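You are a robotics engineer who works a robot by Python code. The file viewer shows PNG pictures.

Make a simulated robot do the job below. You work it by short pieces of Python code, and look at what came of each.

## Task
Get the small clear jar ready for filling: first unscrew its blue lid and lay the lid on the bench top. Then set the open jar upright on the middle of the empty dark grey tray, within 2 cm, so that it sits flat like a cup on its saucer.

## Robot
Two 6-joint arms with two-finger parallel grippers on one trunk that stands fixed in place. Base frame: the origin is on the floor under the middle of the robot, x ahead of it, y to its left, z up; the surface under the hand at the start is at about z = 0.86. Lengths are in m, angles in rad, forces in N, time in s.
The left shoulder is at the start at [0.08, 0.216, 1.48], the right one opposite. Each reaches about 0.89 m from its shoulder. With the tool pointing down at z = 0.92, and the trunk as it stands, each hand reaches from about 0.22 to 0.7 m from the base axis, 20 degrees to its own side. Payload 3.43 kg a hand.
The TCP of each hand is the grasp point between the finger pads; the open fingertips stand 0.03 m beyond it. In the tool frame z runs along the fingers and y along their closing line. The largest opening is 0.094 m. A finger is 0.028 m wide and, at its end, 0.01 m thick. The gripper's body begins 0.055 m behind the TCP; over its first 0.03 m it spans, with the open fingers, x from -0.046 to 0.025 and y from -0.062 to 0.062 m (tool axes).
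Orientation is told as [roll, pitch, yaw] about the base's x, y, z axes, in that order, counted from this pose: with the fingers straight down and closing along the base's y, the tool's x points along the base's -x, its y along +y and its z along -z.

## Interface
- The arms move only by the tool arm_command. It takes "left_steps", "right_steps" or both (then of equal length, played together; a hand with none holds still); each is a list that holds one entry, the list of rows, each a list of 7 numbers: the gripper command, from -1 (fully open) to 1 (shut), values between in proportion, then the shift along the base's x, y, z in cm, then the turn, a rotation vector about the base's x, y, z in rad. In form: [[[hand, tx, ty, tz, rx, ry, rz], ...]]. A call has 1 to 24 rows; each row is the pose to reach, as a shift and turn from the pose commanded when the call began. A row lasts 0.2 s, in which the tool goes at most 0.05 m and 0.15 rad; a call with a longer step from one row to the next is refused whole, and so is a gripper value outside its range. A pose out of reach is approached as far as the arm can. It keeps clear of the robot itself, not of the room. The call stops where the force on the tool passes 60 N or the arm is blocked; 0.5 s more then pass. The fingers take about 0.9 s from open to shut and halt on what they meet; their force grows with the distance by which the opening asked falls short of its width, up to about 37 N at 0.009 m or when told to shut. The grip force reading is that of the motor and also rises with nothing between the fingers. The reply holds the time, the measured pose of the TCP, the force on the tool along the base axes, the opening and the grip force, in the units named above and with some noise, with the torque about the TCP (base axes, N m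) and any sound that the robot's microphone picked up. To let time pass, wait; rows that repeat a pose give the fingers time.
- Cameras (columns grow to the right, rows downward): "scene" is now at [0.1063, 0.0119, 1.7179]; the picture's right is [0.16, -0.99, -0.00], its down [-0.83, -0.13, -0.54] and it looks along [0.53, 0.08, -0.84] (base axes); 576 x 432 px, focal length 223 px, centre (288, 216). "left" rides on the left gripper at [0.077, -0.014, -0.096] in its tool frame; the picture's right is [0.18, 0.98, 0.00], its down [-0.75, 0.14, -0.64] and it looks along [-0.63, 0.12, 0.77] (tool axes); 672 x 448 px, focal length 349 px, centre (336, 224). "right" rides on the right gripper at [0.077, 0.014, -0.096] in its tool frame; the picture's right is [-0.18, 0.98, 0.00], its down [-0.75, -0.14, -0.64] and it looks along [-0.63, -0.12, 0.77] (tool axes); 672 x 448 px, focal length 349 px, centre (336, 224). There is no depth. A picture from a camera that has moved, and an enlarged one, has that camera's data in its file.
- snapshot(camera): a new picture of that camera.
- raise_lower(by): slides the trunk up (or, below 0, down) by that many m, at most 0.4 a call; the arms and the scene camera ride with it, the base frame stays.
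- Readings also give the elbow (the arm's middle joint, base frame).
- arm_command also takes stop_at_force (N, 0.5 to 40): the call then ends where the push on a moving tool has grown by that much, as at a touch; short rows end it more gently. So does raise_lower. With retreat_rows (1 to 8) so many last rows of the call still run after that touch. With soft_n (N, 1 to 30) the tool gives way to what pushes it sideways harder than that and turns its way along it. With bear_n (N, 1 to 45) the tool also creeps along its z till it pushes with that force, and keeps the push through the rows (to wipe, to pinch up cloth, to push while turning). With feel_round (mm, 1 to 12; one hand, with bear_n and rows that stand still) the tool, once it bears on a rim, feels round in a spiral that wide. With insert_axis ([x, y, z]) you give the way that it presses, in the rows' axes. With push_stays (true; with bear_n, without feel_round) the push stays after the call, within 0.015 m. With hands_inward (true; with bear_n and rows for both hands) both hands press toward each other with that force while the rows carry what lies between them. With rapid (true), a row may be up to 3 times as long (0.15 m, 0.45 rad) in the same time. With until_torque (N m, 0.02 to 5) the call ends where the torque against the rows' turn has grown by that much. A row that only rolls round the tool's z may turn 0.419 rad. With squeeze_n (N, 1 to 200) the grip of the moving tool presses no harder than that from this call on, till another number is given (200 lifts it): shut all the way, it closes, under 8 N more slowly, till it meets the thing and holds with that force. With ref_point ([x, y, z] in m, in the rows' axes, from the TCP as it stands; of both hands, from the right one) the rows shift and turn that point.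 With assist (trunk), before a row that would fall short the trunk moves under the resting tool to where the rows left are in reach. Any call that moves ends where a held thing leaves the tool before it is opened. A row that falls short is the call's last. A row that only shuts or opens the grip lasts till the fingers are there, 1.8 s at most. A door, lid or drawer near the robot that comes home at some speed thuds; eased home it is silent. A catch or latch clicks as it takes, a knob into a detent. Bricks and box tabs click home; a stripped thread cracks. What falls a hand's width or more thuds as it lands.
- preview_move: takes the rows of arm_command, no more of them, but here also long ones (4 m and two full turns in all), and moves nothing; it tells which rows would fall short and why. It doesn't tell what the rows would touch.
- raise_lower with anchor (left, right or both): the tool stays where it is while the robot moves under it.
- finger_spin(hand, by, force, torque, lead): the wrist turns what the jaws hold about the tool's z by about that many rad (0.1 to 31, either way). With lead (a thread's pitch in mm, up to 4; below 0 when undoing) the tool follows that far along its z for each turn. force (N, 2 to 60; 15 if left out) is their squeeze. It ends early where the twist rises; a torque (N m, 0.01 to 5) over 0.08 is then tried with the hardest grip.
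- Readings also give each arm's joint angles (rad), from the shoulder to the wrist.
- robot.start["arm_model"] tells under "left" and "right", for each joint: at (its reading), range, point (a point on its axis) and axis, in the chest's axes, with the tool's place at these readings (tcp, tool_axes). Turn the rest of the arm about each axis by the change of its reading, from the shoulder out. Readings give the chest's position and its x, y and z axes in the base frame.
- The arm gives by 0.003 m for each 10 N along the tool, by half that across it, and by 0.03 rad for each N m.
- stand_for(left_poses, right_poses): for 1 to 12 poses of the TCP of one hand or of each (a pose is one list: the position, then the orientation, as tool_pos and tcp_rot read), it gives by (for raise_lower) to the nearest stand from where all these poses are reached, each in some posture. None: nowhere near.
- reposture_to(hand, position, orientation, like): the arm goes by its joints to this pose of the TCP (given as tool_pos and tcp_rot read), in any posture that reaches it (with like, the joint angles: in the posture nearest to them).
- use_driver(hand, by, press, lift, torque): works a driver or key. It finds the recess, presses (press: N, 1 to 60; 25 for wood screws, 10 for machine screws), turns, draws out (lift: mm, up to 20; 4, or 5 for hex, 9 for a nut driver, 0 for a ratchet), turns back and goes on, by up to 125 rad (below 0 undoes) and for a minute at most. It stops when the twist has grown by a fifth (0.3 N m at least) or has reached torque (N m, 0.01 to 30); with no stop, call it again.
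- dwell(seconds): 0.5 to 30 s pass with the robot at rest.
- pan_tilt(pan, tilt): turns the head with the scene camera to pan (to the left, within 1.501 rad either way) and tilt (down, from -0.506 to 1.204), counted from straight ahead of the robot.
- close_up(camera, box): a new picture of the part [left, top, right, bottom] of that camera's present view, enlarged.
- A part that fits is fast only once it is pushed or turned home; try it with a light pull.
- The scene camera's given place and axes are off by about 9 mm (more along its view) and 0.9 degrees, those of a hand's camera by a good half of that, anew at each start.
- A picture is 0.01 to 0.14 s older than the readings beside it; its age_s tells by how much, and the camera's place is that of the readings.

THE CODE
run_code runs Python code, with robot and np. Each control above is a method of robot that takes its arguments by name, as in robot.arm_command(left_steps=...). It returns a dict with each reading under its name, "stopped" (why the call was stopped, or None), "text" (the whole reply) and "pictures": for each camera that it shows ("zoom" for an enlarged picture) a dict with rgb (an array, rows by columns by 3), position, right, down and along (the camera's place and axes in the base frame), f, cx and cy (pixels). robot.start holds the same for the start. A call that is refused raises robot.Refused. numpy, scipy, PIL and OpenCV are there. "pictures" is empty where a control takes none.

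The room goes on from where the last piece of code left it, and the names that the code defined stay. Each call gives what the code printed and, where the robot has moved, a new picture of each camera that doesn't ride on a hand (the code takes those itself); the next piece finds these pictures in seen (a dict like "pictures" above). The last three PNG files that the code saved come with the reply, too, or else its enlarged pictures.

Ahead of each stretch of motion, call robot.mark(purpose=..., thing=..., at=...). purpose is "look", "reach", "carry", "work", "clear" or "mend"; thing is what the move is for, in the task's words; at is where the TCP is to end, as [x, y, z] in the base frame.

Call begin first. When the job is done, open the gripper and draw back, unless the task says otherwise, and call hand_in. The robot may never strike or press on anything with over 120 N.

Request:
begin()

```text
The code runs in /workdir/runs/start0.
time: 0.0
left_tool_pos: [0.6225, 0.1412, 1.1037]
left_tcp_rot: [0.001, -0.001, 0.0]
left_contact_force: [-0.3, -0.1, 0.1]
left_ft_torque: [0.0, 0.04, -0.03]
left_width: 0.0939
left_grip_force: 0.1
left_joint angles: [-0.136, 0.63, 0.0, 1.375, 0.0, -2.005, 0.136]
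left_elbow: [0.317, 0.1823, 1.2078]
right_tool_pos: [0.683, -0.215, 1.162]
right_tcp_rot: [0.001, 0.001, -0.001]
right_contact_force: [0.1, -0.3, -0.1]
right_ft_torque: [0.01, 0.03, -0.01]
right_width: 0.0939
right_grip_force: 0.2
right_joint angles: [0.0, 0.855, 0.0, 1.141, 0.0, -1.997, 0.0]
right_elbow: [0.3767, -0.2153, 1.2698]
trunk travel left (down, up): [-0.811, 0.029]
chest position: [0.0011, -0.0005, 1.4799]
chest axes: [[1.0, 0.0, -0.0003], [0.0, 1.0, 0.0], [0.0003, 0.0, 1.0]]
head pan, tilt: [0.157, 0.998]
at 0 s; pictures: scene
```

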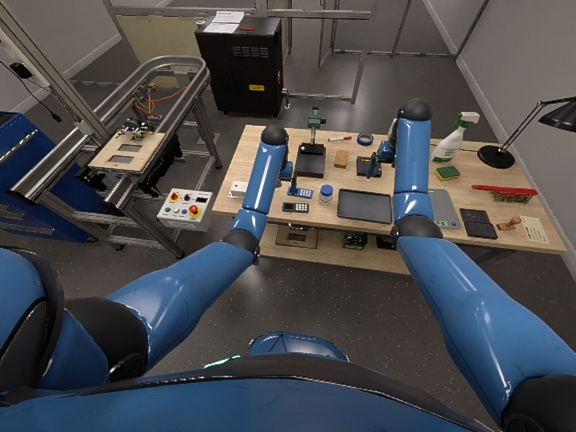

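```python
from PIL import Image
import json
print(robot.start.keys())
print(robot.start['text'])
print(robot.start['arm_model'])
def save(p,name):
    Image.fromarray(np.asarray(p['rgb']).astype(np.uint8)).save(name)
z=robot.close_up(camera='scene',box=[270,130,430,250])
print(z['text'])
for k,v in z['pictures'].items(): print(k,{a:b for a,b in v.items() if a!='rgb'}, v['rgb'].shape)
z0=z['pictures']['zoom']; save(z0,'z0.png')
l0=robot.snapshot(camera='left')['pictures']['left']; save(l0,'l0.png')
r0=robot.snapshot(camera='right')['pictures']['right']; save(r0,'r0.png')
for v in (l0,r0): print({a:b for a,b in v.items() if a!='rgb'})
```

```text
dict_keys(['stopped', 'text', 'time', 'left_tool_pos', 'left_tcp_rot', 'left_contact_force', 'left_ft_torque', 'left_width', 'left_grip_force', 'left_joint angles', 'left_elbow', 'right_tool_pos', 'right_tcp_rot', 'right_contact_force', 'right_ft_torque', 'right_width', 'right_grip_force', 'right_joint angles', 'right_elbow', 'trunk travel left (down, up)', 'chest position', 'chest axes', 'head pan, tilt', 'pictures', 'arm_model'])
time: 0.0
left_tool_pos: [0.6225, 0.1412, 1.1037]
left_tcp_rot: [0.001, -0.001, 0.0]
left_contact_force: [-0.3, -0.1, 0.1]
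left_ft_torque: [0.0, 0.04, -0.03]
left_width: 0.0939
left_grip_force: 0.1
left_joint angles: [-0.136, 0.63, 0.0, 1.375, 0.0, -2.005, 0.136]
left_elbow: [0.317, 0.1823, 1.2078]
right_tool_pos: [0.683, -0.215, 1.162]
right_tcp_rot: [0.001, 0.001, -0.001]
right_contact_force: [0.1, -0.3, -0.1]
right_ft_torque: [0.01, 0.03, -0.01]
right_width: 0.0939
right_grip_force: 0.2
right_joint angles: [0.0, 0.855, 0.0, 1.141, 0.0, -1.997, 0.0]
right_elbow: [0.3767, -0.2153, 1.2698]
trunk travel left (down, up): [-0.811, 0.029]
chest position: [0.0011, -0.0005, 1.4799]
chest axes: [[1.0, 0.0, -0.0003], [0.0, 1.0, 0.0], [0.0003, 0.0, 1.0]]
head pan, tilt: [0.157, 0.998]
{'left': {'at': [-0.13648, 0.63041, 0.0, 1.37497, 0.0, -2.00521, 0.13648], 'range': [[-1.8675, 1.8675], [-1.15192, 2.16421], [0.0, 0.0], [0.03491, 2.56563], [-2.86234, 2.86234], [-2.00713, 2.00713], [-3.00197, 3.00197]], 'point': [[0.0795, 0.2157, 0.1021], [0.0795, 0.2157, 0.0002], [0.143, 0.2069, -0.0876], [0.3209, 0.1825, -0.2707], [0.4276, 0.1679, -0.2614], [0.6216, 0.1412, -0.1705], [0.6217, 0.1413, -0.2405]], 'axis': [[-0.0003, 0.0, 1.0], [-0.136, -0.9907, 0.0], [0.0, 0.0, 0.0], [-0.136, -0.9907, 0.0], [-0.8985, 0.1233, -0.4212], [-0.136, -0.9907, -0.0001], [-0.0004, 0.0, 1.0]], 'slides': [False, False, False, False, False, False, False], 'tcp': [0.6217, 0.1413, -0.3755], 'tool_axes': [[-1.0, 0.0, -0.0004], [0.0, 1.0, 0.0], [0.0004, 0.0, -1.0]]}, 'right': {'at': [0.0, 0.85556, 0.0, 1.14127, 0.0, -1.99683, 0.00017], 'range': [[-1.8675, 1.8675], [-1.15192, 2.16421], [0.0, 0.0], [0.03491, 2.56563], [-2.86234, 2.86234], [-2.00713, 2.00713], [-3.00197, 3.00197]], 'point': [[0.0795, -0.2156, 0.1021], [0.0795, -0.2156, 0.0002], [0.1616, -0.2156, -0.071], [0.3775, -0.2156, -0.2094], [0.4853, -0.2156, -0.2011], [0.6819, -0.2156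, -0.1118], [0.6819, -0.2156, -0.1818]], 'axis': [[0.0003, 0.0, -1.0], [0.0, -1.0, 0.0], [0.0, 0.0, 0.0], [0.0, -1.0, 0.0], [0.9105, 0.0, 0.4135], [0.0, -1.0, 0.0], [0.0004, 0.0, -1.0]], 'slides': [False, False, False, False, False, False, False], 'tcp': [0.682, -0.2156, -0.3168], 'tool_axes': [[-1.0, 0.0002, -0.0004], [0.0002, 1.0, 0.0], [0.0004, 0.0, -1.0]]}}
3.60 times; it has an f, cx and cy of its own
zoom {'position': array([0.1063, 0.0119, 1.7179]), 'right': array([ 1.560e-01, -9.878e-01, -1.000e-04]), 'down': array([-0.8308, -0.1312, -0.5408]), 'along': array([ 0.5342,  0.0844, -0.8411]), 'f': 804.0, 'cx': 64.8, 'cy': 309.6, 'age_s': 0.088} (432, 576, 3)
{'position': array([0.5444, 0.1284, 1.202 ]), 'right': array([-0.1849,  0.9828, -0.0011]), 'down': array([0.7531, 0.1424, 0.6424]), 'along': array([ 0.6315,  0.118 , -0.7664]), 'f': 349.2, 'cx': 336.0, 'cy': 224.0, 'age_s': 0.069}
{'position': array([ 0.6066, -0.2016,  1.2577]), 'right': array([ 0.1843,  0.9829, -0.    ]), 'down': array([ 0.754 , -0.1414,  0.6415]), 'along': array([ 0.6305, -0.1183, -0.7671]), 'f': 349.2, 'cx': 336.0, 'cy': 224.0, 'age_s': 0.086}
at 0 s; pictures: z0.png, l0.png, r0.png
```

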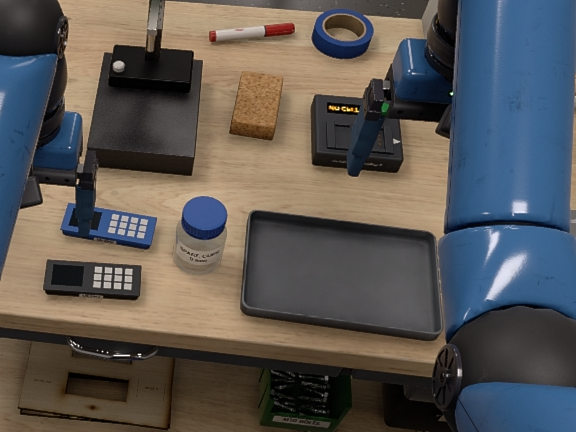

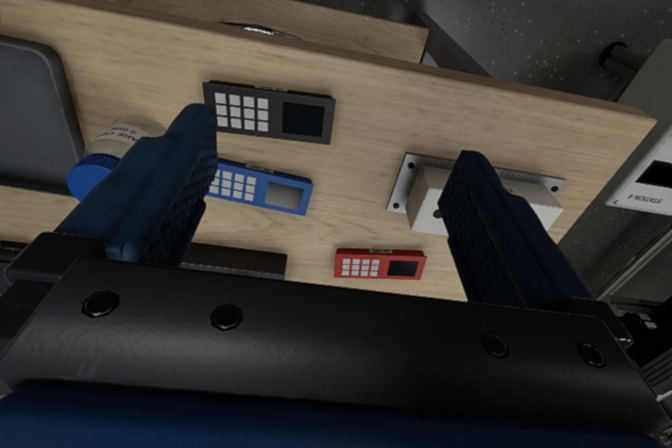

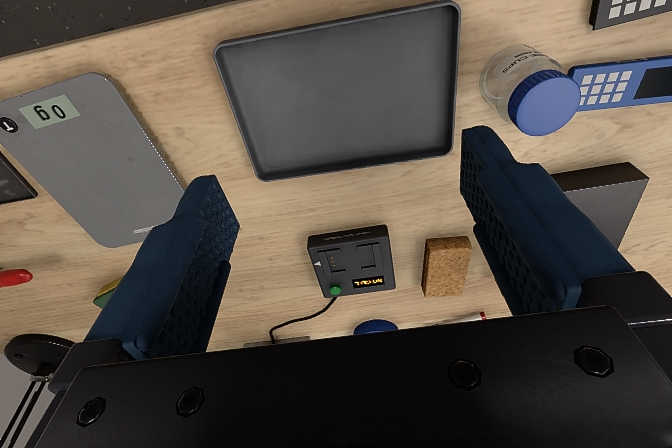

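```python
z1=robot.close_up(camera='scene',box=[296,170,360,218])['pictures']['zoom']; save(z1,'z1.png')
z2=robot.close_up(camera='right',box=[450,25,630,145])['pictures']['zoom']; save(z2,'z2.png')
z3=robot.close_up(camera='left',box=[30,95,210,215])['pictures']['zoom']; save(z3,'z3.png')
for v in (z1,z2,z3): print({a:b for a,b in v.items() if a!='rgb'},v['rgb'].shape)
```

```text
{'position': array([0.1063, 0.0119, 1.7179]), 'right': array([ 1.560e-01, -9.878e-01, -1.000e-04]), 'down': array([-0.8308, -0.1312, -0.5408]), 'along': array([ 0.5342,  0.0844, -0.8411]), 'f': 2010.1, 'cx': -72.0, 'cy': 414.0, 'age_s': 0.088} (432, 576, 3)
{'position': array([ 0.6066, -0.2016,  1.2577]), 'right': array([ 0.1843,  0.9829, -0.    ]), 'down': array([ 0.754 , -0.1414,  0.6415]), 'along': array([ 0.6305, -0.1183, -0.7671]), 'f': 1303.5, 'cx': -425.6, 'cy': 742.9, 'age_s': 0.086} (448, 672, 3)
{'position': array([0.5444, 0.1284, 1.202 ]), 'right': array([-0.1849,  0.9828, -0.0011]), 'down': array([0.7531, 0.1424, 0.6424]), 'along': array([ 0.6315,  0.118 , -0.7664]), 'f': 1303.5, 'cx': 1142.4, 'cy': 481.6, 'age_s': 0.069} (448, 672, 3)
at 0 s; pictures: z1.png, z2.png, z3.png
```

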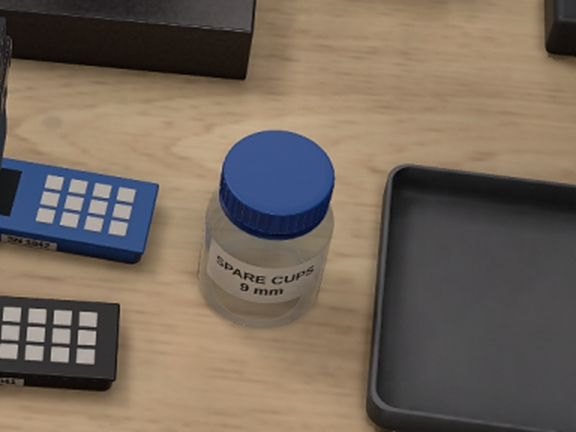

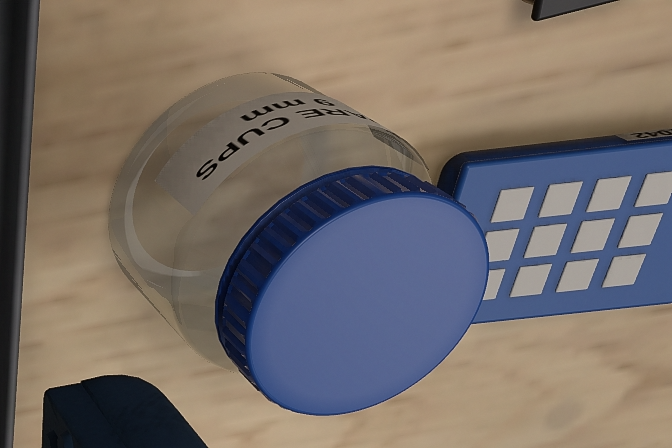

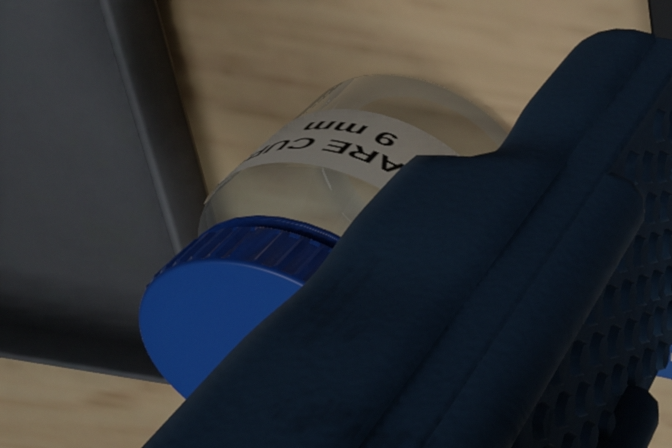

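```python
def ray(p,u,v):
    d=np.array(p['along'])+(u-p['cx'])/p['f']*np.array(p['right'])+(v-p['cy'])/p['f']*np.array(p['down'])
    return np.array(p['position']),d/np.linalg.norm(d)
def onz(p,u,v,z):
    o,d=ray(p,u,v); return o+d*(z-o[2])/d[2]
def tri(obs):
    A=np.zeros((3,3));b=np.zeros(3)
    rs=[ray(*o) for o in obs]
    for o,d in rs:
        M=np.eye(3)-np.outer(d,d);A+=M;b+=M@o
    x=np.linalg.solve(A,b)
    return x,[round(float(np.linalg.norm(np.cross(x-o,d))),4) for o,d in rs]
def proj(p,X):
    d=np.asarray(X)-p['position']; z=d@p['along']
    return np.stack([p['cx']+p['f']*(d@p['right'])/z,p['cy']+p['f']*(d@p['down'])/z],-1)
np.set_printoptions(precision=4,suppress=True)
print('lid top',tri([(z1,278,172),(z2,368,304)]))
print('lid top3',tri([(z1,278,172),(z2,368,304),(z3,262,345)]))
print('label 9mm', tri([(z1,262,290),(z2,288,108),(z3,350,131)]))
print('black phone corner',tri([(z0,141,264),(l0,204,82)]))
print('black phone corner far right',tri([(z0,141,264),(r0,592,26)]))
print('black phone corner far left',tri([(z0,47,260),(l0,331,144)]))
print('black phone corner near left',tri([(z0,44,290),(l0,335,98)]))
print('black phone corner near right',tri([(z0,139,295),(l0,204,82)]))
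print('blue far left',tri([(z0,67,204),(l0,305,215)]))
print('tray far left',tri([(z0,251,213),(r0,449,153)]))
print('tray far right',tri([(z0,434,233),(r0,260,179)]))
print('tray near left',tri([(z0,244,308),(r0,458,3),(l0,55,47)]))
print('tray near right',tri([(z0,438,332),(r0,216,45)]))
print('cork',tri([(z0,242,72),(r0,467,293)]),tri([(z0,283,75),(r0,425,296)]))
for z in (0.85,0.86,0.87):
    print(z,onz(z0,0,313,z),onz(z0,430,358,z),onz(r0,0,57,z),onz(r0,250,0,z),onz(l0,100,5,z),onz(l0,655,118,z))
```

```text
lid top (array([ 0.741 , -0.055 ,  0.9791]), [0.0042, 0.0042])
lid top3 (array([ 0.7532, -0.0472,  0.9553]), [0.0115, 0.0073, 0.0088])
label 9mm (array([ 0.724 , -0.0476,  0.8998]), [0.013, 0.0076, 0.0086])
black phone corner (array([0.6679, 0.0259, 0.926 ]), [0.023, 0.023])
black phone corner far right (array([0.7109, 0.0116, 0.9003]), [0.003, 0.003])
black phone corner far left (array([0.7212, 0.1443, 0.8592]), [0.0114, 0.0114])
black phone corner near left (array([0.6666, 0.1386, 0.8709]), [0.0113, 0.0113])
black phone corner near right (array([0.6891, 0.0132, 0.8456]), [0.0093, 0.0093])
blue far left (array([0.9637, 0.1452, 0.6861]), [0.0041, 0.0041])
tray far left (array([ 0.8037, -0.1185,  0.9181]), [0.0058, 0.0058])
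tray far right (array([ 0.8034, -0.3392,  0.9157]), [0.011, 0.011])
tray near left (array([ 0.6735, -0.1078,  0.8741]), [0.0165, 0.0096, 0.0123])
tray near right (array([ 0.6647, -0.3386,  0.8979]), [0.0106, 0.0106])
cork (array([ 1.0207, -0.094 ,  0.9489]), [0.0029, 0.0029]) (array([ 1.026 , -0.151 ,  0.9442]), [0.005, 0.005])
0.85 [0.6395 0.1801 0.85  ] [ 0.6577 -0.3578  0.85  ] [ 0.6417 -0.5799  0.85  ] [ 0.6417 -0.2949  0.85  ] [ 0.63  -0.063  0.85 ] [0.63   0.4841 0.85  ]
0.86 [0.6333 0.1782 0.86  ] [ 0.6513 -0.3536  0.86  ] [ 0.6409 -0.5706  0.86  ] [ 0.6408 -0.2926  0.86  ] [ 0.6276 -0.0576  0.86  ] [0.6275 0.474  0.86  ]
0.87 [0.6272 0.1762 0.87  ] [ 0.645  -0.3493  0.87  ] [ 0.64   -0.5613  0.87  ] [ 0.64   -0.2903  0.87  ] [ 0.6251 -0.0522  0.87  ] [0.6251 0.4639 0.87  ]
at 0 s; pictures: none, as the robot has not moved
```

```python
import cv2
def mosaic(cam,x0,y0,nx,ny,w,h):
    tiles=[];first=None
    for j in range(ny):
        row=[]
        for i in range(nx):
            p=robot.close_up(camera=cam,box=[x0+i*w,y0+j*h,x0+(i+1)*w,y0+(j+1)*h])['pictures']['zoom']
            if first is None: first=p
            row.append(p['rgb'])
        tiles.append(np.concatenate(row,1))
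    m=dict(first); m['rgb']=np.concatenate(tiles,0); return m
mS=mosaic('scene',200,100,3,2,96,72)
mR=mosaic('right',0,0,3,2,224,448/3)
mL=mosaic('left',0,0,3,2,224,448/3)
for v in (mS,mR,mL): print({a:b for a,b in v.items() if a!='rgb'},v['rgb'].shape)
save(mS,'mS.png');save(mR,'mR.png');save(mL,'mL.png')
```

```text
{'position': array([0.1063, 0.0119, 1.7179]), 'right': array([ 0.156 , -0.9878, -0.0001]), 'down': array([-0.8308, -0.1312, -0.5408]), 'along': array([ 0.5342,  0.0844, -0.8411]), 'f': 1340.0, 'cx': 528.0, 'cy': 696.0, 'age_s': 0.088} (864, 1728, 3)
{'position': array([ 0.6066, -0.2016,  1.2577]), 'right': array([ 0.1843,  0.9829, -0.    ]), 'down': array([ 0.754 , -0.1414,  0.6415]), 'along': array([ 0.6305, -0.1183, -0.7671]), 'f': 1047.5, 'cx': 1008.0, 'cy': 672.0, 'age_s': 0.086} (896, 2016, 3)
{'position': array([0.5444, 0.1284, 1.202 ]), 'right': array([-0.1849,  0.9828, -0.0011]), 'down': array([0.7531, 0.1424, 0.6424]), 'along': array([ 0.6315,  0.118 , -0.7664]), 'f': 1047.5, 'cx': 1008.0, 'cy': 672.0, 'age_s': 0.069} (896, 2016, 3)
at 0 s; pictures: mS.png
```

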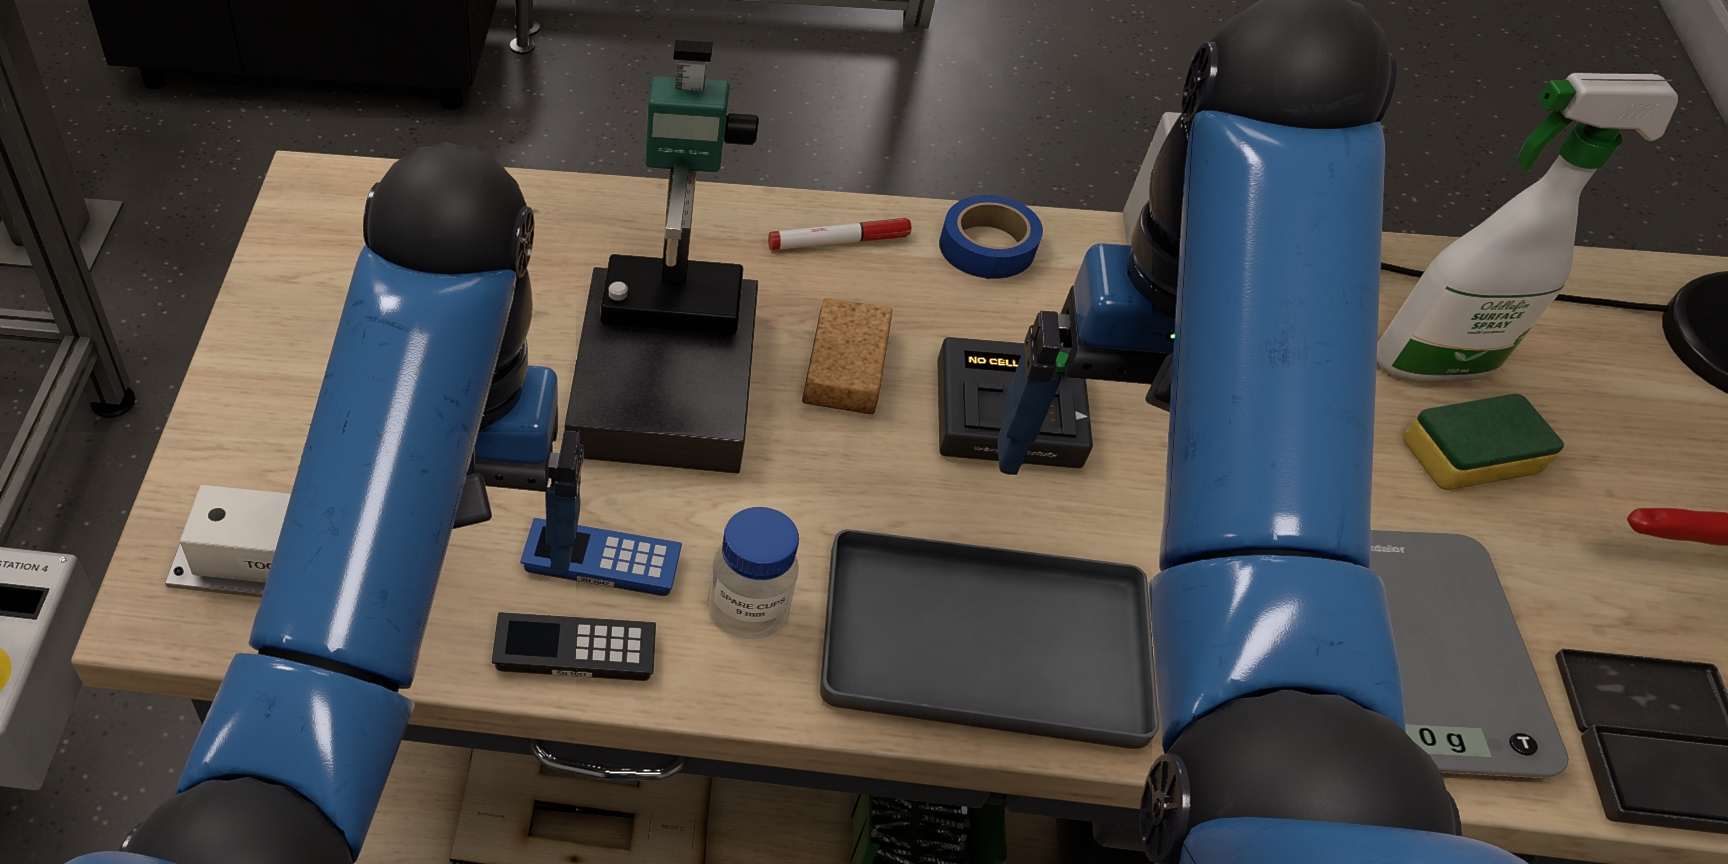

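View /workdir/runs/start0/mR.png

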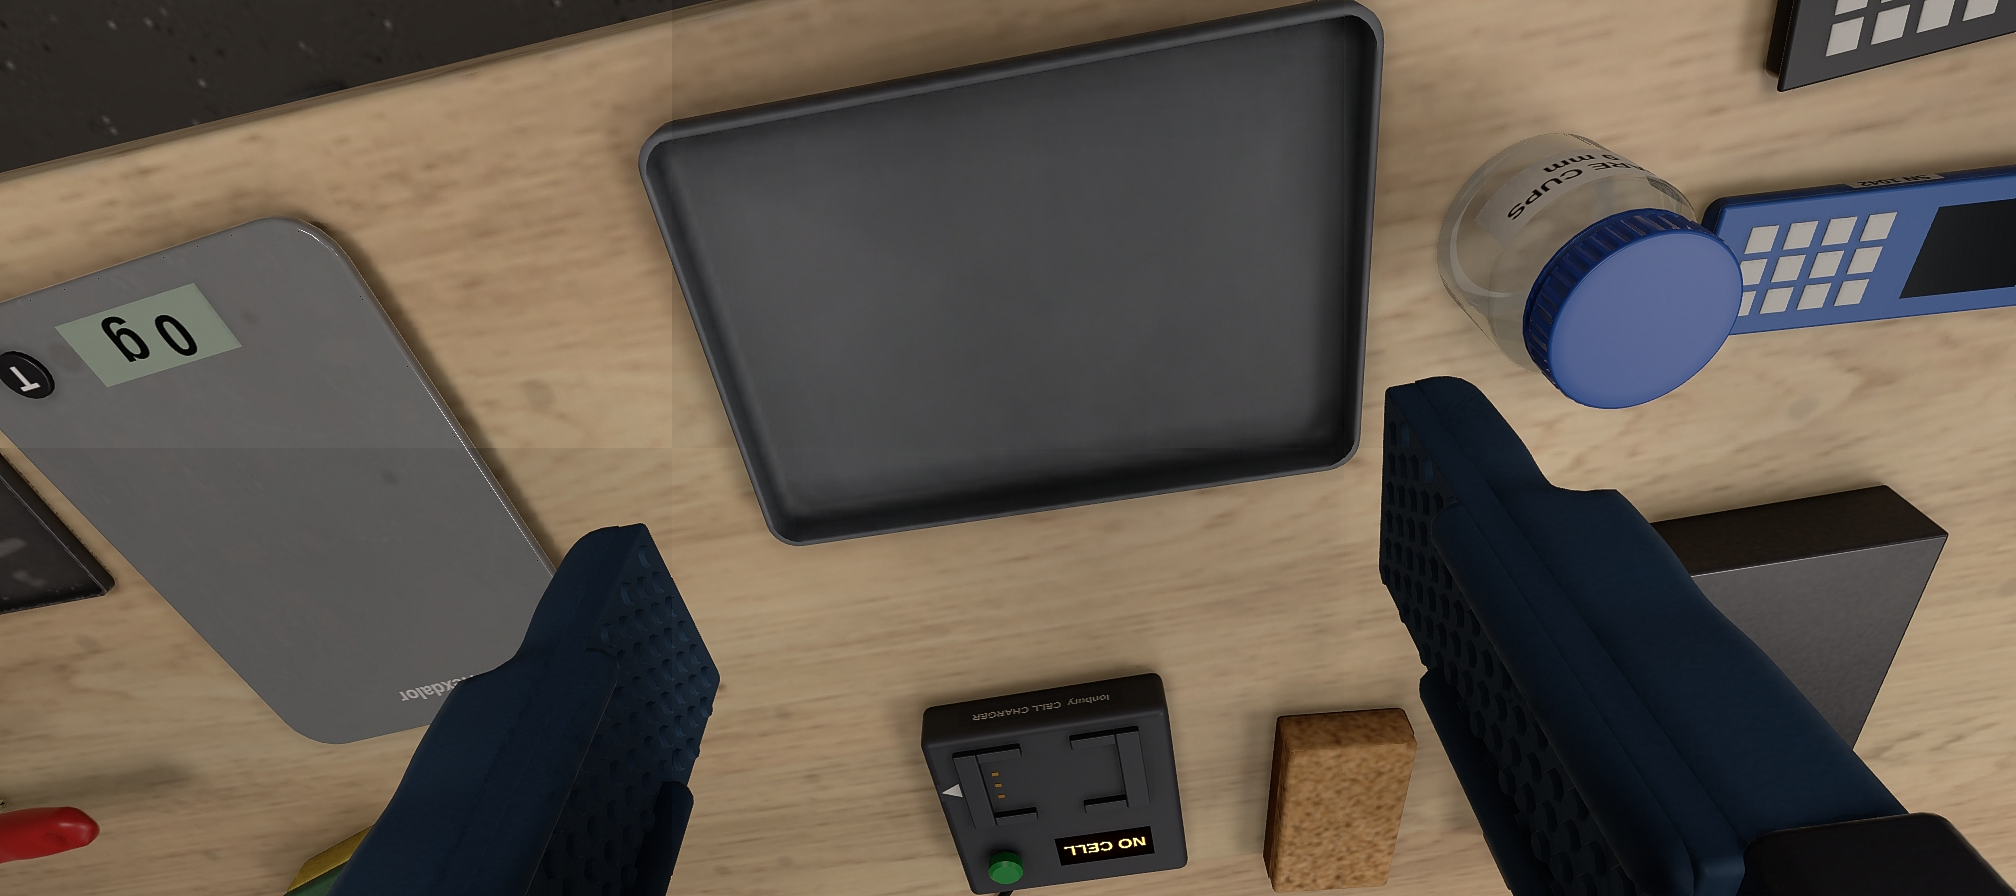

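View /workdir/runs/start0/mL.png

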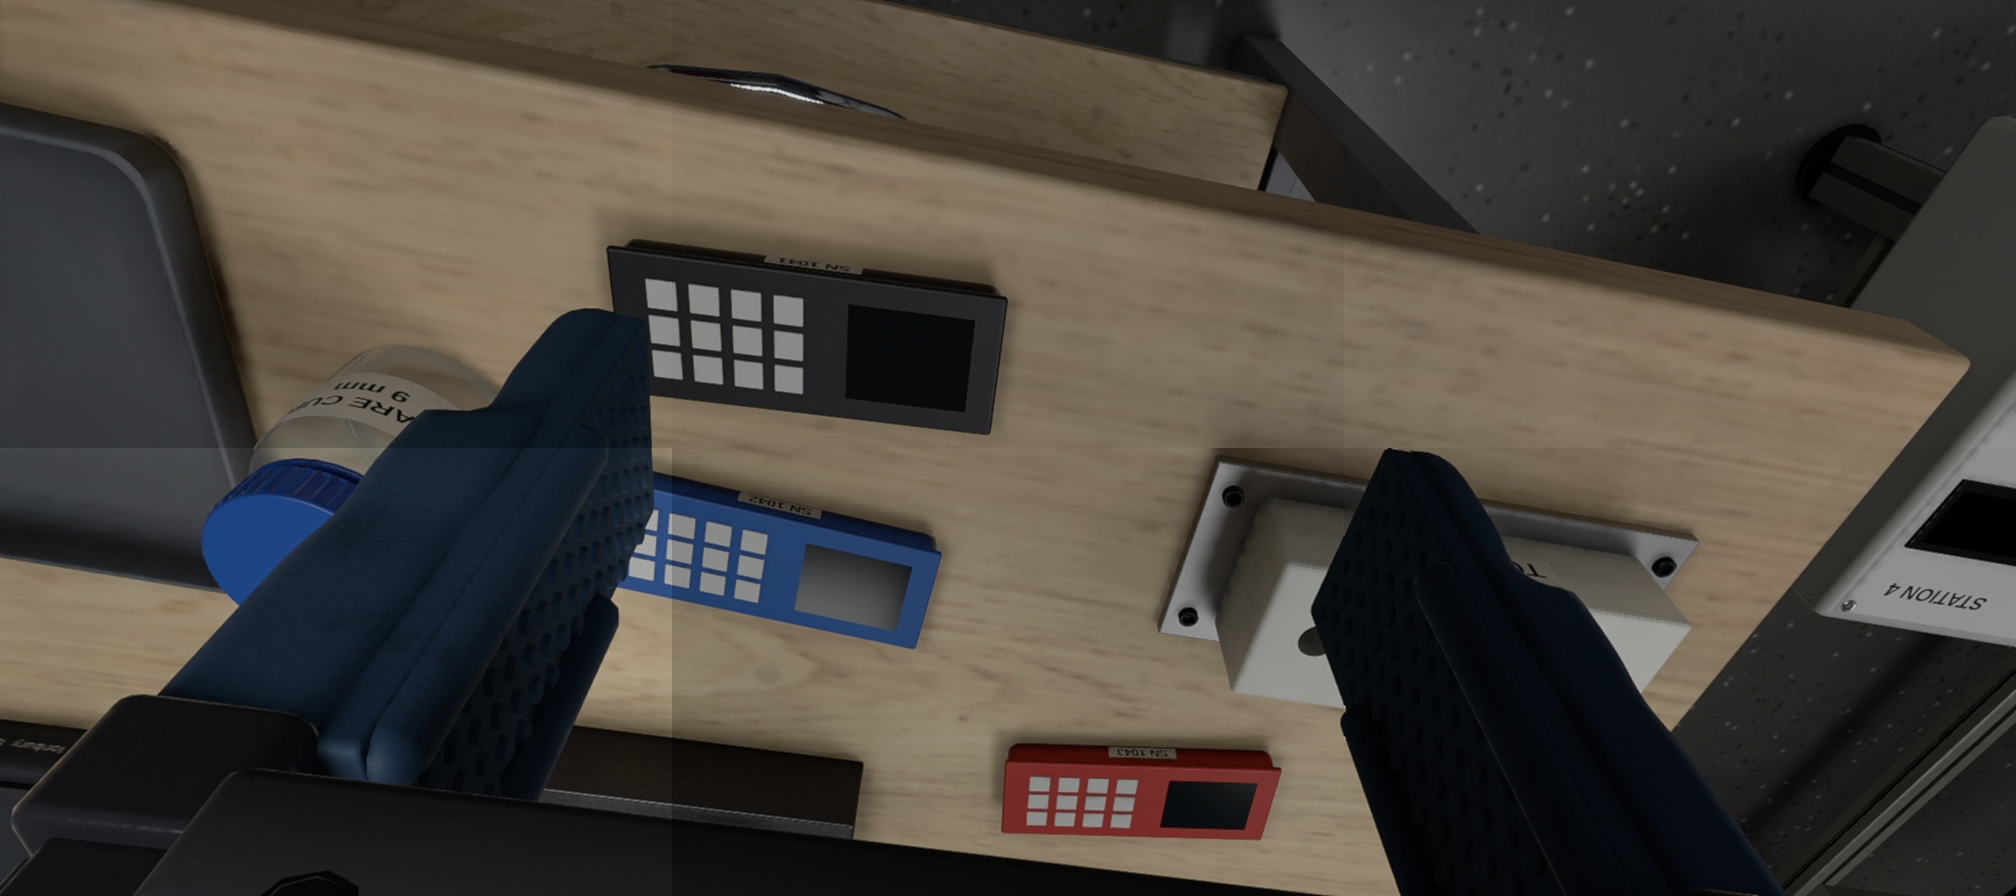

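```python
from scipy.spatial.transform import Rotation as Rot
from scipy.optimize import least_squares
R0=np.diag([-1.,1,-1])
def Rtool(rpy): return Rot.from_euler('xyz',rpy).as_matrix()@R0
def rpy_of(R): return Rot.from_matrix(R@R0.T).as_euler('xyz')
st=robot.start
for h,m in (('left',mL),('right',mR)):
    R=Rtool(st[h+'_tcp_rot']);p=np.array(st[h+'_tool_pos'])
    for q in ([.014,.047,.03],[-.014,.047,.03],[.014,-.047,.03],[-.014,-.047,.03]):
        print(h,q,proj(m,p+R@q),proj(mS,p+R@q))
    print(R.T@(m['position']-p))
def cent(m,u,v,r):
    a=m['rgb'][max(v-r,0):v+r+1,u-r:u+r+1].astype(float).min(2)
    th=(a.max()+np.percentile(a,10))/2
    n,lab=cv2.connectedComponents((a>th).astype(np.uint8),connectivity=4)
    l=lab[v-max(v-r,0),r]
    ys,xs=np.nonzero(lab==l)
    return (round(xs.mean()+u-r+.5,1),round(ys.mean()+max(v-r,0)+.5,1),len(xs),l)
for m,r,pts in ((mS,10,[(611,541),(643,546),(607,565),(655,573),(584,630),(634,633),(618,632),(582,654),(632,658),(639,570)]),(mR,28,[(1852,292),(1776,300),(1880,226),(1762,240),(1843,37),(1889,25),(1800,235)]),(mL,25,[(747,590),(677,576),(754,542),(789,379),(708,370),(788,310),(661,294),(682,526)])):
    print([cent(m,u,v,r) for u,v in pts])
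```

```text
left [0.014, 0.047, 0.03] [1346.1342  488.2794] [372.4487 546.5313]
left [-0.014, 0.047, 0.03] [1276.4509  643.3155] [382.1832 512.052 ]
left [0.014, -0.047, 0.03] [656.1036 368.8124] [523.2225 565.4023]
left [-0.014, -0.047, 0.03] [661.2938 548.8862] [530.3428 530.2588]
[ 0.078  -0.0127 -0.0984]
right [0.014, 0.047, 0.03] [1362.374   367.5554] [985.1937 477.1592]
right [-0.014, 0.047, 0.03] [1356.43    551.4694] [983.9858 442.0229]
right [0.014, -0.047, 0.03] [657.2972 487.7561] [1151.3923  496.5926]
right [-0.014, -0.047, 0.03] [729.3976 645.6835] [1147.002   460.7319]
[ 0.0765  0.0134 -0.0956]
[(np.float64(612.4), np.float64(541.8), 99, np.int32(2)), (np.float64(644.1), np.float64(547.2), 98, np.int32(3)), (np.float64(606.5), np.float64(563.9), 102, np.int32(2)), (np.float64(654.8), np.float64(572.2), 104, np.int32(2)), (np.float64(584.1), np.float64(629.6), 113, np.int32(1)), (np.float64(634.9), np.float64(632.9), 114, np.int32(1)), (np.float64(618.0), np.float64(631.8), 114, np.int32(1)), (np.float64(581.8), np.float64(654.0), 116, np.int32(2)), (np.float64(633.1), np.float64(657.6), 116, np.int32(3)), (np.float64(638.6), np.float64(569.3), 101, np.int32(3))]
[(np.float64(1851.5), np.float64(292.6), 594, np.int32(3)), (np.float64(1776.8), np.float64(300.5), 582, np.int32(3)), (np.float64(1878.5), np.float64(226.8), 666, np.int32(1)), (np.float64(1761.8), np.float64(239.6), 652, np.int32(1)), (np.float64(1844.9), np.float64(36.7), 922, np.int32(2)), (np.float64(1890.6), np.float64(24.7), 933, np.int32(3)), (np.float64(1800.6), np.float64(235.3), 654, np.int32(1))]
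[(np.float64(747.2), np.float64(591.2), 461, np.int32(4)), (np.float64(677.2), np.float64(576.3), 477, np.int32(4)), (np.float64(754.2), np.float64(542.3), 509, np.int32(2)), (np.float64(789.0), np.float64(379.5), 724, np.int32(2)), (np.float64(708.2), np.float64(369.8), 739, np.int32(3)), (np.float64(788.5), np.float64(311.0), 818, np.int32(1)), (np.float64(661.5), np.float64(294.9), 847, np.int32(1)), (np.float64(681.6), np.float64(526.1), 531, np.int32(2))]
at 0 s; pictures: none, as the robot has not moved
```

```python
def corr(p,x):
    q=dict(p); C=np.stack([p['right'],p['down'],p['along']],1)
    C2=C@Rot.from_rotvec(x[3:6]).as_matrix()
    q['position']=np.array(p['position'])+C@x[:3]; q['right'],q['down'],q['along']=C2.T
    return q
M={'S':mS,'R':mR,'L':mL}
pts={
'bl_far_l':{'S':(612.4,541.8),'R':(1851.5,292.6),'L':(747.2,591.2)},
'bl_far_3':{'S':(644.1,547.2),'R':(1776.8,300.5),'L':(677.2,576.3)},
'bl_near_l':{'S':(606.5,563.9),'R':(1878.5,226.8),'L':(754.2,542.3)},
'bl_near_r':{'S':(654.8,572.2),'R':(1761.8,239.6)},
'bl_near_3':{'S':(638.6,569.3),'R':(1800.6,235.3),'L':(681.6,526.1)},
'bk_far_l':{'S':(584.1,629.6),'L':(789,379.5)},
'bk_far_r':{'S':(634.9,632.9),'R':(1844.9,36.7)},
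'bk_far_3':{'S':(618,631.8),'R':(1890.6,24.7),'L':(708.2,369.8)},
'bk_near_l':{'S':(581.8,654),'L':(788.5,311)},
'bk_near_r':{'S':(633.1,657.6),'L':(661.5,294.9)},
'bk_c1':{'S':(498,613),'L':(990,434)},
'T':{'S':(1523.5,744),'R':(25,375)},
'disp1':{'S':(1491,757),'R':(55,326)},
'disp2':{'S':(1481,728),'R':(108,387)},
'zero':{'S':(1428,737),'R':(176,336)},
'tri':{'S':(1088,416),'R':(942,792)},
'nocell':{'S':(966,351),'R':(1153,853)},
'gauge':{'S':(743,441),'R':(1947,535)},
'screw':{'S':(179,571),'L':(1665,567)},
'plate':{'S':(166,584),'L':(1697,541)},
'stscrew':{'S':(63,559),'L':(1849,606)},
't_corner':{'S':(73,660),'L':(1969,364)},
't_knot':{'S':(611,503),'R':(1803,407),'L':(768,677)},
't_gauge':{'S':(740,472),'R':(1886,486)},
}
names=list(pts)
tool={h:(np.array(st[h+'_tool_pos']),Rtool(st[h+'_tcp_rot'])) for h in ('left','right')}
# tool pose as implied by the camera data
def tool_from_cam(p,h):
    s=1 if h=='left' else -1
    r=np.array([0.1843*s,0.9829,0]);d=np.array([-0.7535,0.1413*s,-0.642]);a=np.cross(r,d)
    Ct=np.stack([r,d,a],1);u,_,vt=np.linalg.svd(Ct);Ct=u@vt
    C=np.stack([p['right'],p['down'],p['along']],1)
    R=C@Ct.T
    return np.array(p['position'])-R@np.array([0.077,-0.014*s,-0.096]),R
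for h,m in (('left',mL),('right',mR)):
    a=tool_from_cam(m,h);print(h,a[0],rpy_of(a[1]),tool[h][0])
tc={'left':tool_from_cam(mL,'left'),'right':tool_from_cam(mR,'right')}
fing=[('R','right',1,1,(1386,388)),('R','right',-1,1,(1381,577)),('R','right',1,-1,(643,524)),('R','right',-1,-1,(719,678)),
('L','left',1,-1,(646,319)),('L','left',-1,-1,(652,510)),('L','left',1,1,(1390,450)),('L','left',-1,1,(1312,610))]
def unpack(x):
    cams={k:corr(M[k],x[6*i:6*i+6]) for i,k in enumerate('SRL')}
    return cams,x[18],x[19],x[20],x[21],x[22:].reshape(-1,3)
def res(x):
    cams,zt,w,zz,yy,P=unpack(x);r=[]
    r+=list(x[0:3]/[.006,.006,.009])+list(x[3:6]/.01)
    for i in (6,12): r+=list(x[i:i+3]/[.0035,.0035,.005])+list(x[i+3:i+6]/.006)
    r+=[(zt-.86)/.004,(w-.014)/.002,(zz-.03)/.001,(yy-.047)/.0007]
    for n,X in zip(names,P):
        for k,uv in pts[n].items(): r+=list((proj(cams[k],X)-uv)/(0.7 if n[:2] in('bl','bk') else 1.5))
        if n.startswith('t_'): r.append((X[2]-zt)/.001)
    for k,h,sx,sy,uv in fing:
        p,R=tc[h]; r+=list((proj(cams[k],p+R@[sx*w,sy*yy,zz])-uv)/4)
    p,R=tool['left']; r+=list((proj(cams['S'],p+R@[w,-0.052,zz])-(560,575))/3)
    p,R=tool['right']; r+=list((proj(cams['S'],p+R@[w,0.052,zz])-(1009,473))/3)
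    return np.array(r)
P0=np.array([tri([(M[k],*uv) for k,uv in pts[n].items()])[0] for n in names])
sol=least_squares(res,np.r_[np.zeros(18),.86,.014,.03,.047,P0.ravel()],loss='soft_l1',f_scale=2,x_scale=.001)
cams,zt,w,zz,yy,P=unpack(sol.x)
print(sol.cost,sol.x[:18].reshape(3,6),zt,w,zz,yy)
for n,X in zip(names,P): print(n,X,[np.round(proj(cams[k],X)-uv,1) for k,uv in pts[n].items()])
print(res(sol.x)[-20:])
CX={'scene':sol.x[:6].copy(),'right':sol.x[6:12].copy(),'left':sol.x[12:18].copy()}
```

```text
left [0.6215 0.1424 1.106 ] [-0.001  -0.0006  0.0006] [0.6225 0.1412 1.1037]
right [ 0.6835 -0.2156  1.1616] [ 0.0001  0.0007 -0.    ] [ 0.683 -0.215  1.162]
275.66638285542933 [[-0.0037 -0.0044  0.0002 -0.0001 -0.0173  0.0157]
 [-0.0012 -0.0045  0.0059 -0.0023  0.0005  0.006 ]
 [-0.0012  0.0051  0.006   0.0005  0.0002  0.0016]] 0.8583282814143527 0.013663001776101502 0.029657225173586373 0.04768287925394734
bl_far_l [0.8015 0.0733 0.8719] [array([0. , 0.4]), array([0.1, 0.2]), array([-0., -0.])]
bl_far_3 [0.7991 0.0471 0.8723] [array([0.2, 0.3]), array([ 0., -0.]), array([0.1, 0.1])]
bl_near_l [0.7785 0.0752 0.8718] [array([0.1, 0.2]), array([0.1, 0.2]), array([-0. , -0.2])]
bl_near_r [0.7752 0.0361 0.872 ] [array([0. , 0.1]), array([0. , 0.1])]
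bl_near_3 [0.7761 0.049  0.8722] [array([0.3, 0.3]), array([0.1, 0. ]), array([0.1, 0.1])]
bk_far_l [0.7115 0.0847 0.8725] [array([-0.1,  0.1]), array([-0.,  0.])]
bk_far_r [0.7142 0.0453 0.8719] [array([0. , 0.1]), array([0., 0.])]
bk_far_3 [0.7133 0.0583 0.8719] [array([0.1, 0.2]), array([-0. , -0.1]), array([0. , 0.2])]
bk_near_l [0.6882 0.0834 0.8729] [array([-0.1,  0. ]), array([-0.,  0.])]
bk_near_r [0.6903 0.0441 0.8731] [array([ 0.1, -0.1]), array([ 0., -0.])]
bk_c1 [0.7198 0.1538 0.8704] [array([ 0.1, -0. ]), array([ 0.1, -0. ])]
T [ 0.7028 -0.5984  0.8729] [array([-0.,  0.]), array([-0.,  0.])]
disp1 [ 0.6886 -0.5734  0.8724] [array([-0.2,  0.2]), array([-0.1,  0.1])]
disp2 [ 0.7133 -0.5722  0.8719] [array([-0.2,  0.2]), array([-0.1,  0.1])]
zero [ 0.7006 -0.5337  0.8712] [array([-0.2,  0.2]), array([-0.1,  0.1])]
tri [ 0.9572 -0.3004  0.907 ] [array([0. , 0.1]), array([0., 0.])]
nocell [ 1.0356 -0.2069  0.8944] [array([ 0., -0.]), array([ 0., -0.])]
gauge [ 0.776  -0.0144  1.0462] [array([ -0.1, -18.9]), array([-0.3, -1. ])]
screw [0.7292 0.4183 0.8666] [array([-0. , -0.2]), array([-0. , -0.1])]
plate [0.7184 0.4273 0.8621] [array([-0.1, -0.5]), array([-0.1, -0.2])]
stscrew [0.7489 0.5338 0.8369] [array([0.1, 0.8]), array([0. , 0.4])]
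t_corner [0.6385 0.4795 0.8582] [array([ 0.2, -0.4]), array([ 0.1, -0.1])]
t_knot [0.8561 0.0803 0.8571] [array([ 0.3, -0.6]), array([1.5, 1.1]), array([-1.1, -1.3])]
t_gauge [0.8984 0.122  0.8595] [array([-170.9,  -13.5]), array([-2.2, -2. ])]
[ 0.1934  0.9875 -0.5687 -0.4297  0.0052 -0.6145 -0.1088 -0.2316 -0.0722
 -0.2207  0.1683  0.2336 -0.2909 -0.3506  0.1529  0.706  -0.4249 -0.9109
 -1.1074  0.3275]
at 0 s; pictures: none, as the robot has not moved
```

```python
del pts['gauge'],pts['t_gauge']; names=list(pts)
P0=np.array([tri([(M[k],*uv) for k,uv in pts[n].items()])[0] for n in names])
sol=least_squares(res,np.r_[np.zeros(18),.86,.014,.03,.047,P0.ravel()],loss='soft_l1',f_scale=2,x_scale=.001)
cams,zt,w,zz,yy,P=unpack(sol.x)
print(sol.cost,sol.x[:18].reshape(3,6),zt,w,zz,yy)
CX={'scene':sol.x[:6].copy(),'right':sol.x[6:12].copy(),'left':sol.x[12:18].copy()}
c1,c2,c3=corr(z1,CX['scene']),corr(z2,CX['right']),corr(z3,CX['left'])
print('lid top',tri([(c1,278,172),(c2,368,304)]))
# lid top circle
e1=[(222,170),(334,176),(277,130),(278,214),(238,142),(318,143),(237,199),(318,203)]
e2=[(489,265),(400,194),(325,415),(247,340),(300,232),(440,360),(460,205),(270,400)]
e3=[(140,320),(215,259),(160,275),(165,378),(290,279)]
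def rc(x):
    r=[]
    for c,e in ((c1,e1),(c2,e2),(c3,e3)):
        for uv in e: r.append(np.linalg.norm(onz(c,*uv,x[2])[:2]-x[:2])-x[3])
    return np.array(r)*1000
s=least_squares(rc,[.75,-.05,.95,.025]);print(s.x,rc(s.x))
lid=s.x
def circ(c,z,r,n=100):
    t=np.linspace(0,2*np.pi,n);return np.stack([c[0]+r*np.cos(t),c[1]+r*np.sin(t),np.full(n,z)],1)
def draw(p,curves,name):
    im=np.ascontiguousarray(p['rgb']).astype(np.uint8).copy()
    cols=[(255,0,0),(0,255,0),(255,255,0),(0,255,255),(255,0,255),(255,128,0)]
    for i,X in enumerate(curves):
        cv2.polylines(im,[np.round((proj(p,X)-.5)*16).astype(np.int32)],False,cols[i%6],1,cv2.LINE_AA,4)
    Image.fromarray(im).save(name)
cur=[circ(lid,lid[2],lid[3]),circ(lid,lid[2]-.017,lid[3]+.001),circ(lid,zt+.002,.031),circ(lid,zt+.055,.031)]
draw(c1,cur,'a.png');draw(c2,cur,'b.png');draw(c3,cur,'c.png')
S,Rr,L=cams['S'],cams['R'],cams['L']
print(tri([(S,836,535),(Rr,1351,461)]),tri([(S,1142,568),(Rr,781,538)]),tri([(S,826,692),(Rr,1372,14)]),tri([(S,1150,734),(Rr,647,143)]))
```

```text
10.731101440850562 [[-0.0046 -0.0036  0.0043  0.0013 -0.0162  0.0157]
 [-0.0017 -0.0043  0.0055 -0.0015  0.0037  0.0069]
 [-0.0009  0.005   0.0057 -0.0004 -0.0013  0.0009]] 0.8591805124163439 0.013701661195208785 0.029673829530290737 0.04778004666695791
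lid top (array([ 0.7583, -0.0395,  0.9507]), [0.0005, 0.0005])
[ 0.7596 -0.0399  0.9502  0.0268] [ 1.0055 -0.292  -0.099  -0.4333 -0.0899  0.6084  0.7373 -0.8421 -0.0477
 -0.0406 -0.298  -0.2091  1.8698 -0.7788  0.1722  0.0998 -0.0958 -0.2882
 -0.2226  0.3334 -1.0892]
(array([ 0.8345, -0.104 ,  0.8726]), [0.0015, 0.0015]) (array([ 0.818 , -0.3359,  0.888 ]), [0.0007, 0.0007]) (array([ 0.6786, -0.1009,  0.8751]), [0.0005, 0.0005]) (array([ 0.6702, -0.3315,  0.8806]), [0.0, 0.0])
at 0 s; pictures: a.png, b.png, c.png
```

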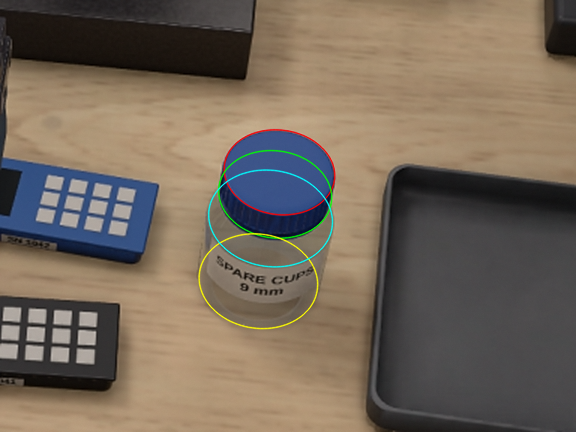

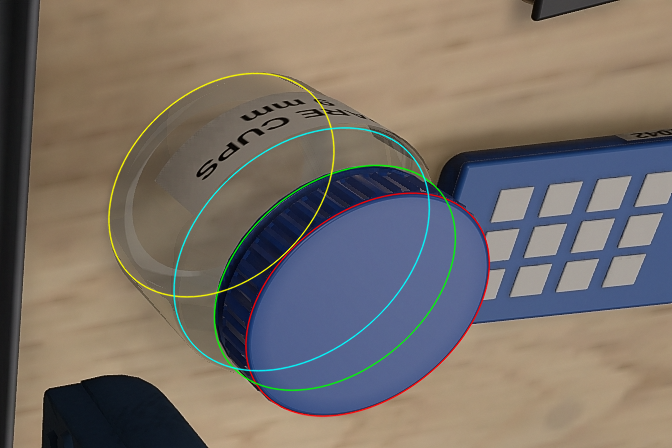

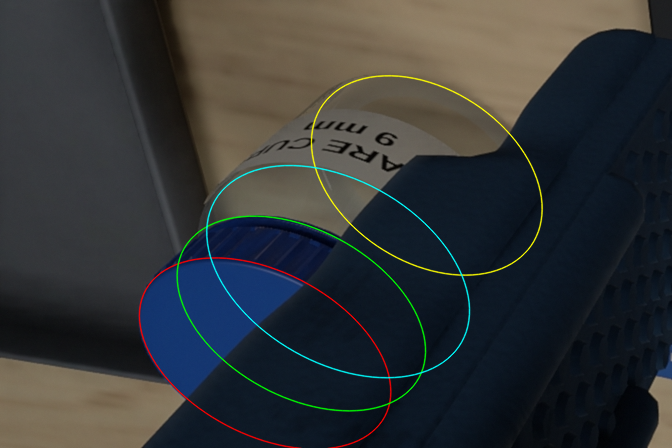

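```python
def crop(p,x0,y0,x1,y1,k):
    q=dict(p);q['rgb']=cv2.resize(np.asarray(p['rgb'][y0:y1,x0:x1]).astype(np.uint8),None,fx=k,fy=k,interpolation=cv2.INTER_CUBIC)
    q['f']=p['f']*k;q['cx']=(p['cx']-x0)*k;q['cy']=(p['cy']-y0)*k;return q
def bright(p,g=.6):
    q=dict(p);q['rgb']=(255*(np.asarray(p['rgb'])/255.)**g).astype(np.uint8);return q
def rect(p,R,x0,x1,y0,y1,z): return np.array([p+R@[a,b,z] for a,b in ((x0,y0),(x1,y0),(x1,y1),(x0,y1),(x0,y0))])
for h,box,n in (('right',(980,200,1220,490),'a.png'),('left',(400,320,640,600),'b.png')):
    p,R=tool[h]; s=1 if h=='left' else -1
    draw(bright(crop(S,*box,4)),[rect(p,R,-.046,.025,-.062,.062,-.055),rect(p,R,-.046,.025,-.062,.062,-.085),rect(p,R,.076,.078,-.014*s-.001,-.014*s+.001,-.096)],n)
# tray outer rim
tr=[(700,119),(1000,61),(1300,4),(1383,60),(1372,250),(1359,430),(1300,473),(1050,510),(820,543),(765,515),(705,348),(645,185)]
ts=[(860,531),(1000,547),(1125,562),(831,555),(826,620),(822,680)]
for z in (.872,.876,.88,.884):
    print(z,np.array([onz(Rr,*uv,z)[:2] for uv in tr]).T,np.array([onz(S,*uv,z)[:2] for uv in ts]).T,sep='\n')
print('edge',[onz(S,*uv,zt) for uv in ((73,660),(420,700),(1140,778))],onz(Rr,0,183,zt),onz(Rr,700,12,zt))
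```

```text
0.872
[[ 0.6682  0.6703  0.6727  0.693   0.7526  0.823   0.838   0.8357  0.8329
   0.8152  0.7419  0.6838]
 [-0.3147 -0.2153 -0.1216 -0.0958 -0.0974 -0.1002 -0.1234 -0.2264 -0.3255
  -0.3439 -0.3417 -0.3405]]
[[ 0.8401  0.8382  0.8359  0.812   0.747   0.6907]
 [-0.1236 -0.2342 -0.3307 -0.1013 -0.0994 -0.0983]]
0.876
[[ 0.6675  0.6697  0.672   0.6921  0.7511  0.8207  0.8356  0.8333  0.8305
   0.813   0.7404  0.683 ]
 [-0.3135 -0.2152 -0.1225 -0.097  -0.0985 -0.1013 -0.1242 -0.2261 -0.3242
  -0.3424 -0.3402 -0.339 ]]
[[ 0.8366  0.8348  0.8325  0.8087  0.744   0.688 ]
 [-0.1229 -0.233  -0.3291 -0.1007 -0.0989 -0.0978]]
0.88
[[ 0.6669  0.669   0.6713  0.6912  0.7495  0.8184  0.8331  0.8308  0.8282
   0.8108  0.739   0.6822]
 [-0.3123 -0.2151 -0.1233 -0.0981 -0.0996 -0.1023 -0.1251 -0.2259 -0.3229
  -0.3409 -0.3388 -0.3376]]
[[ 0.8331  0.8314  0.8291  0.8054  0.741   0.6852]
 [-0.1223 -0.2318 -0.3274 -0.1001 -0.0983 -0.0972]]
0.884
[[ 0.6662  0.6683  0.6706  0.6902  0.748   0.8161  0.8307  0.8284  0.8258
   0.8086  0.7376  0.6814]
 [-0.3112 -0.2149 -0.1242 -0.0993 -0.1007 -0.1034 -0.1259 -0.2256 -0.3216
  -0.3394 -0.3373 -0.3361]]
[[ 0.8297  0.8279  0.8256  0.8021  0.738   0.6825]
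 [-0.1216 -0.2306 -0.3258 -0.0996 -0.0978 -0.0967]]
edge [array([0.6385, 0.4774, 0.8592]), array([0.6394, 0.2008, 0.8592]), array([ 0.6455, -0.3298,  0.8592])] [ 0.6434 -0.565   0.8592] [ 0.6411 -0.307   0.8592]
at 0 s; pictures: a.png, b.png
```

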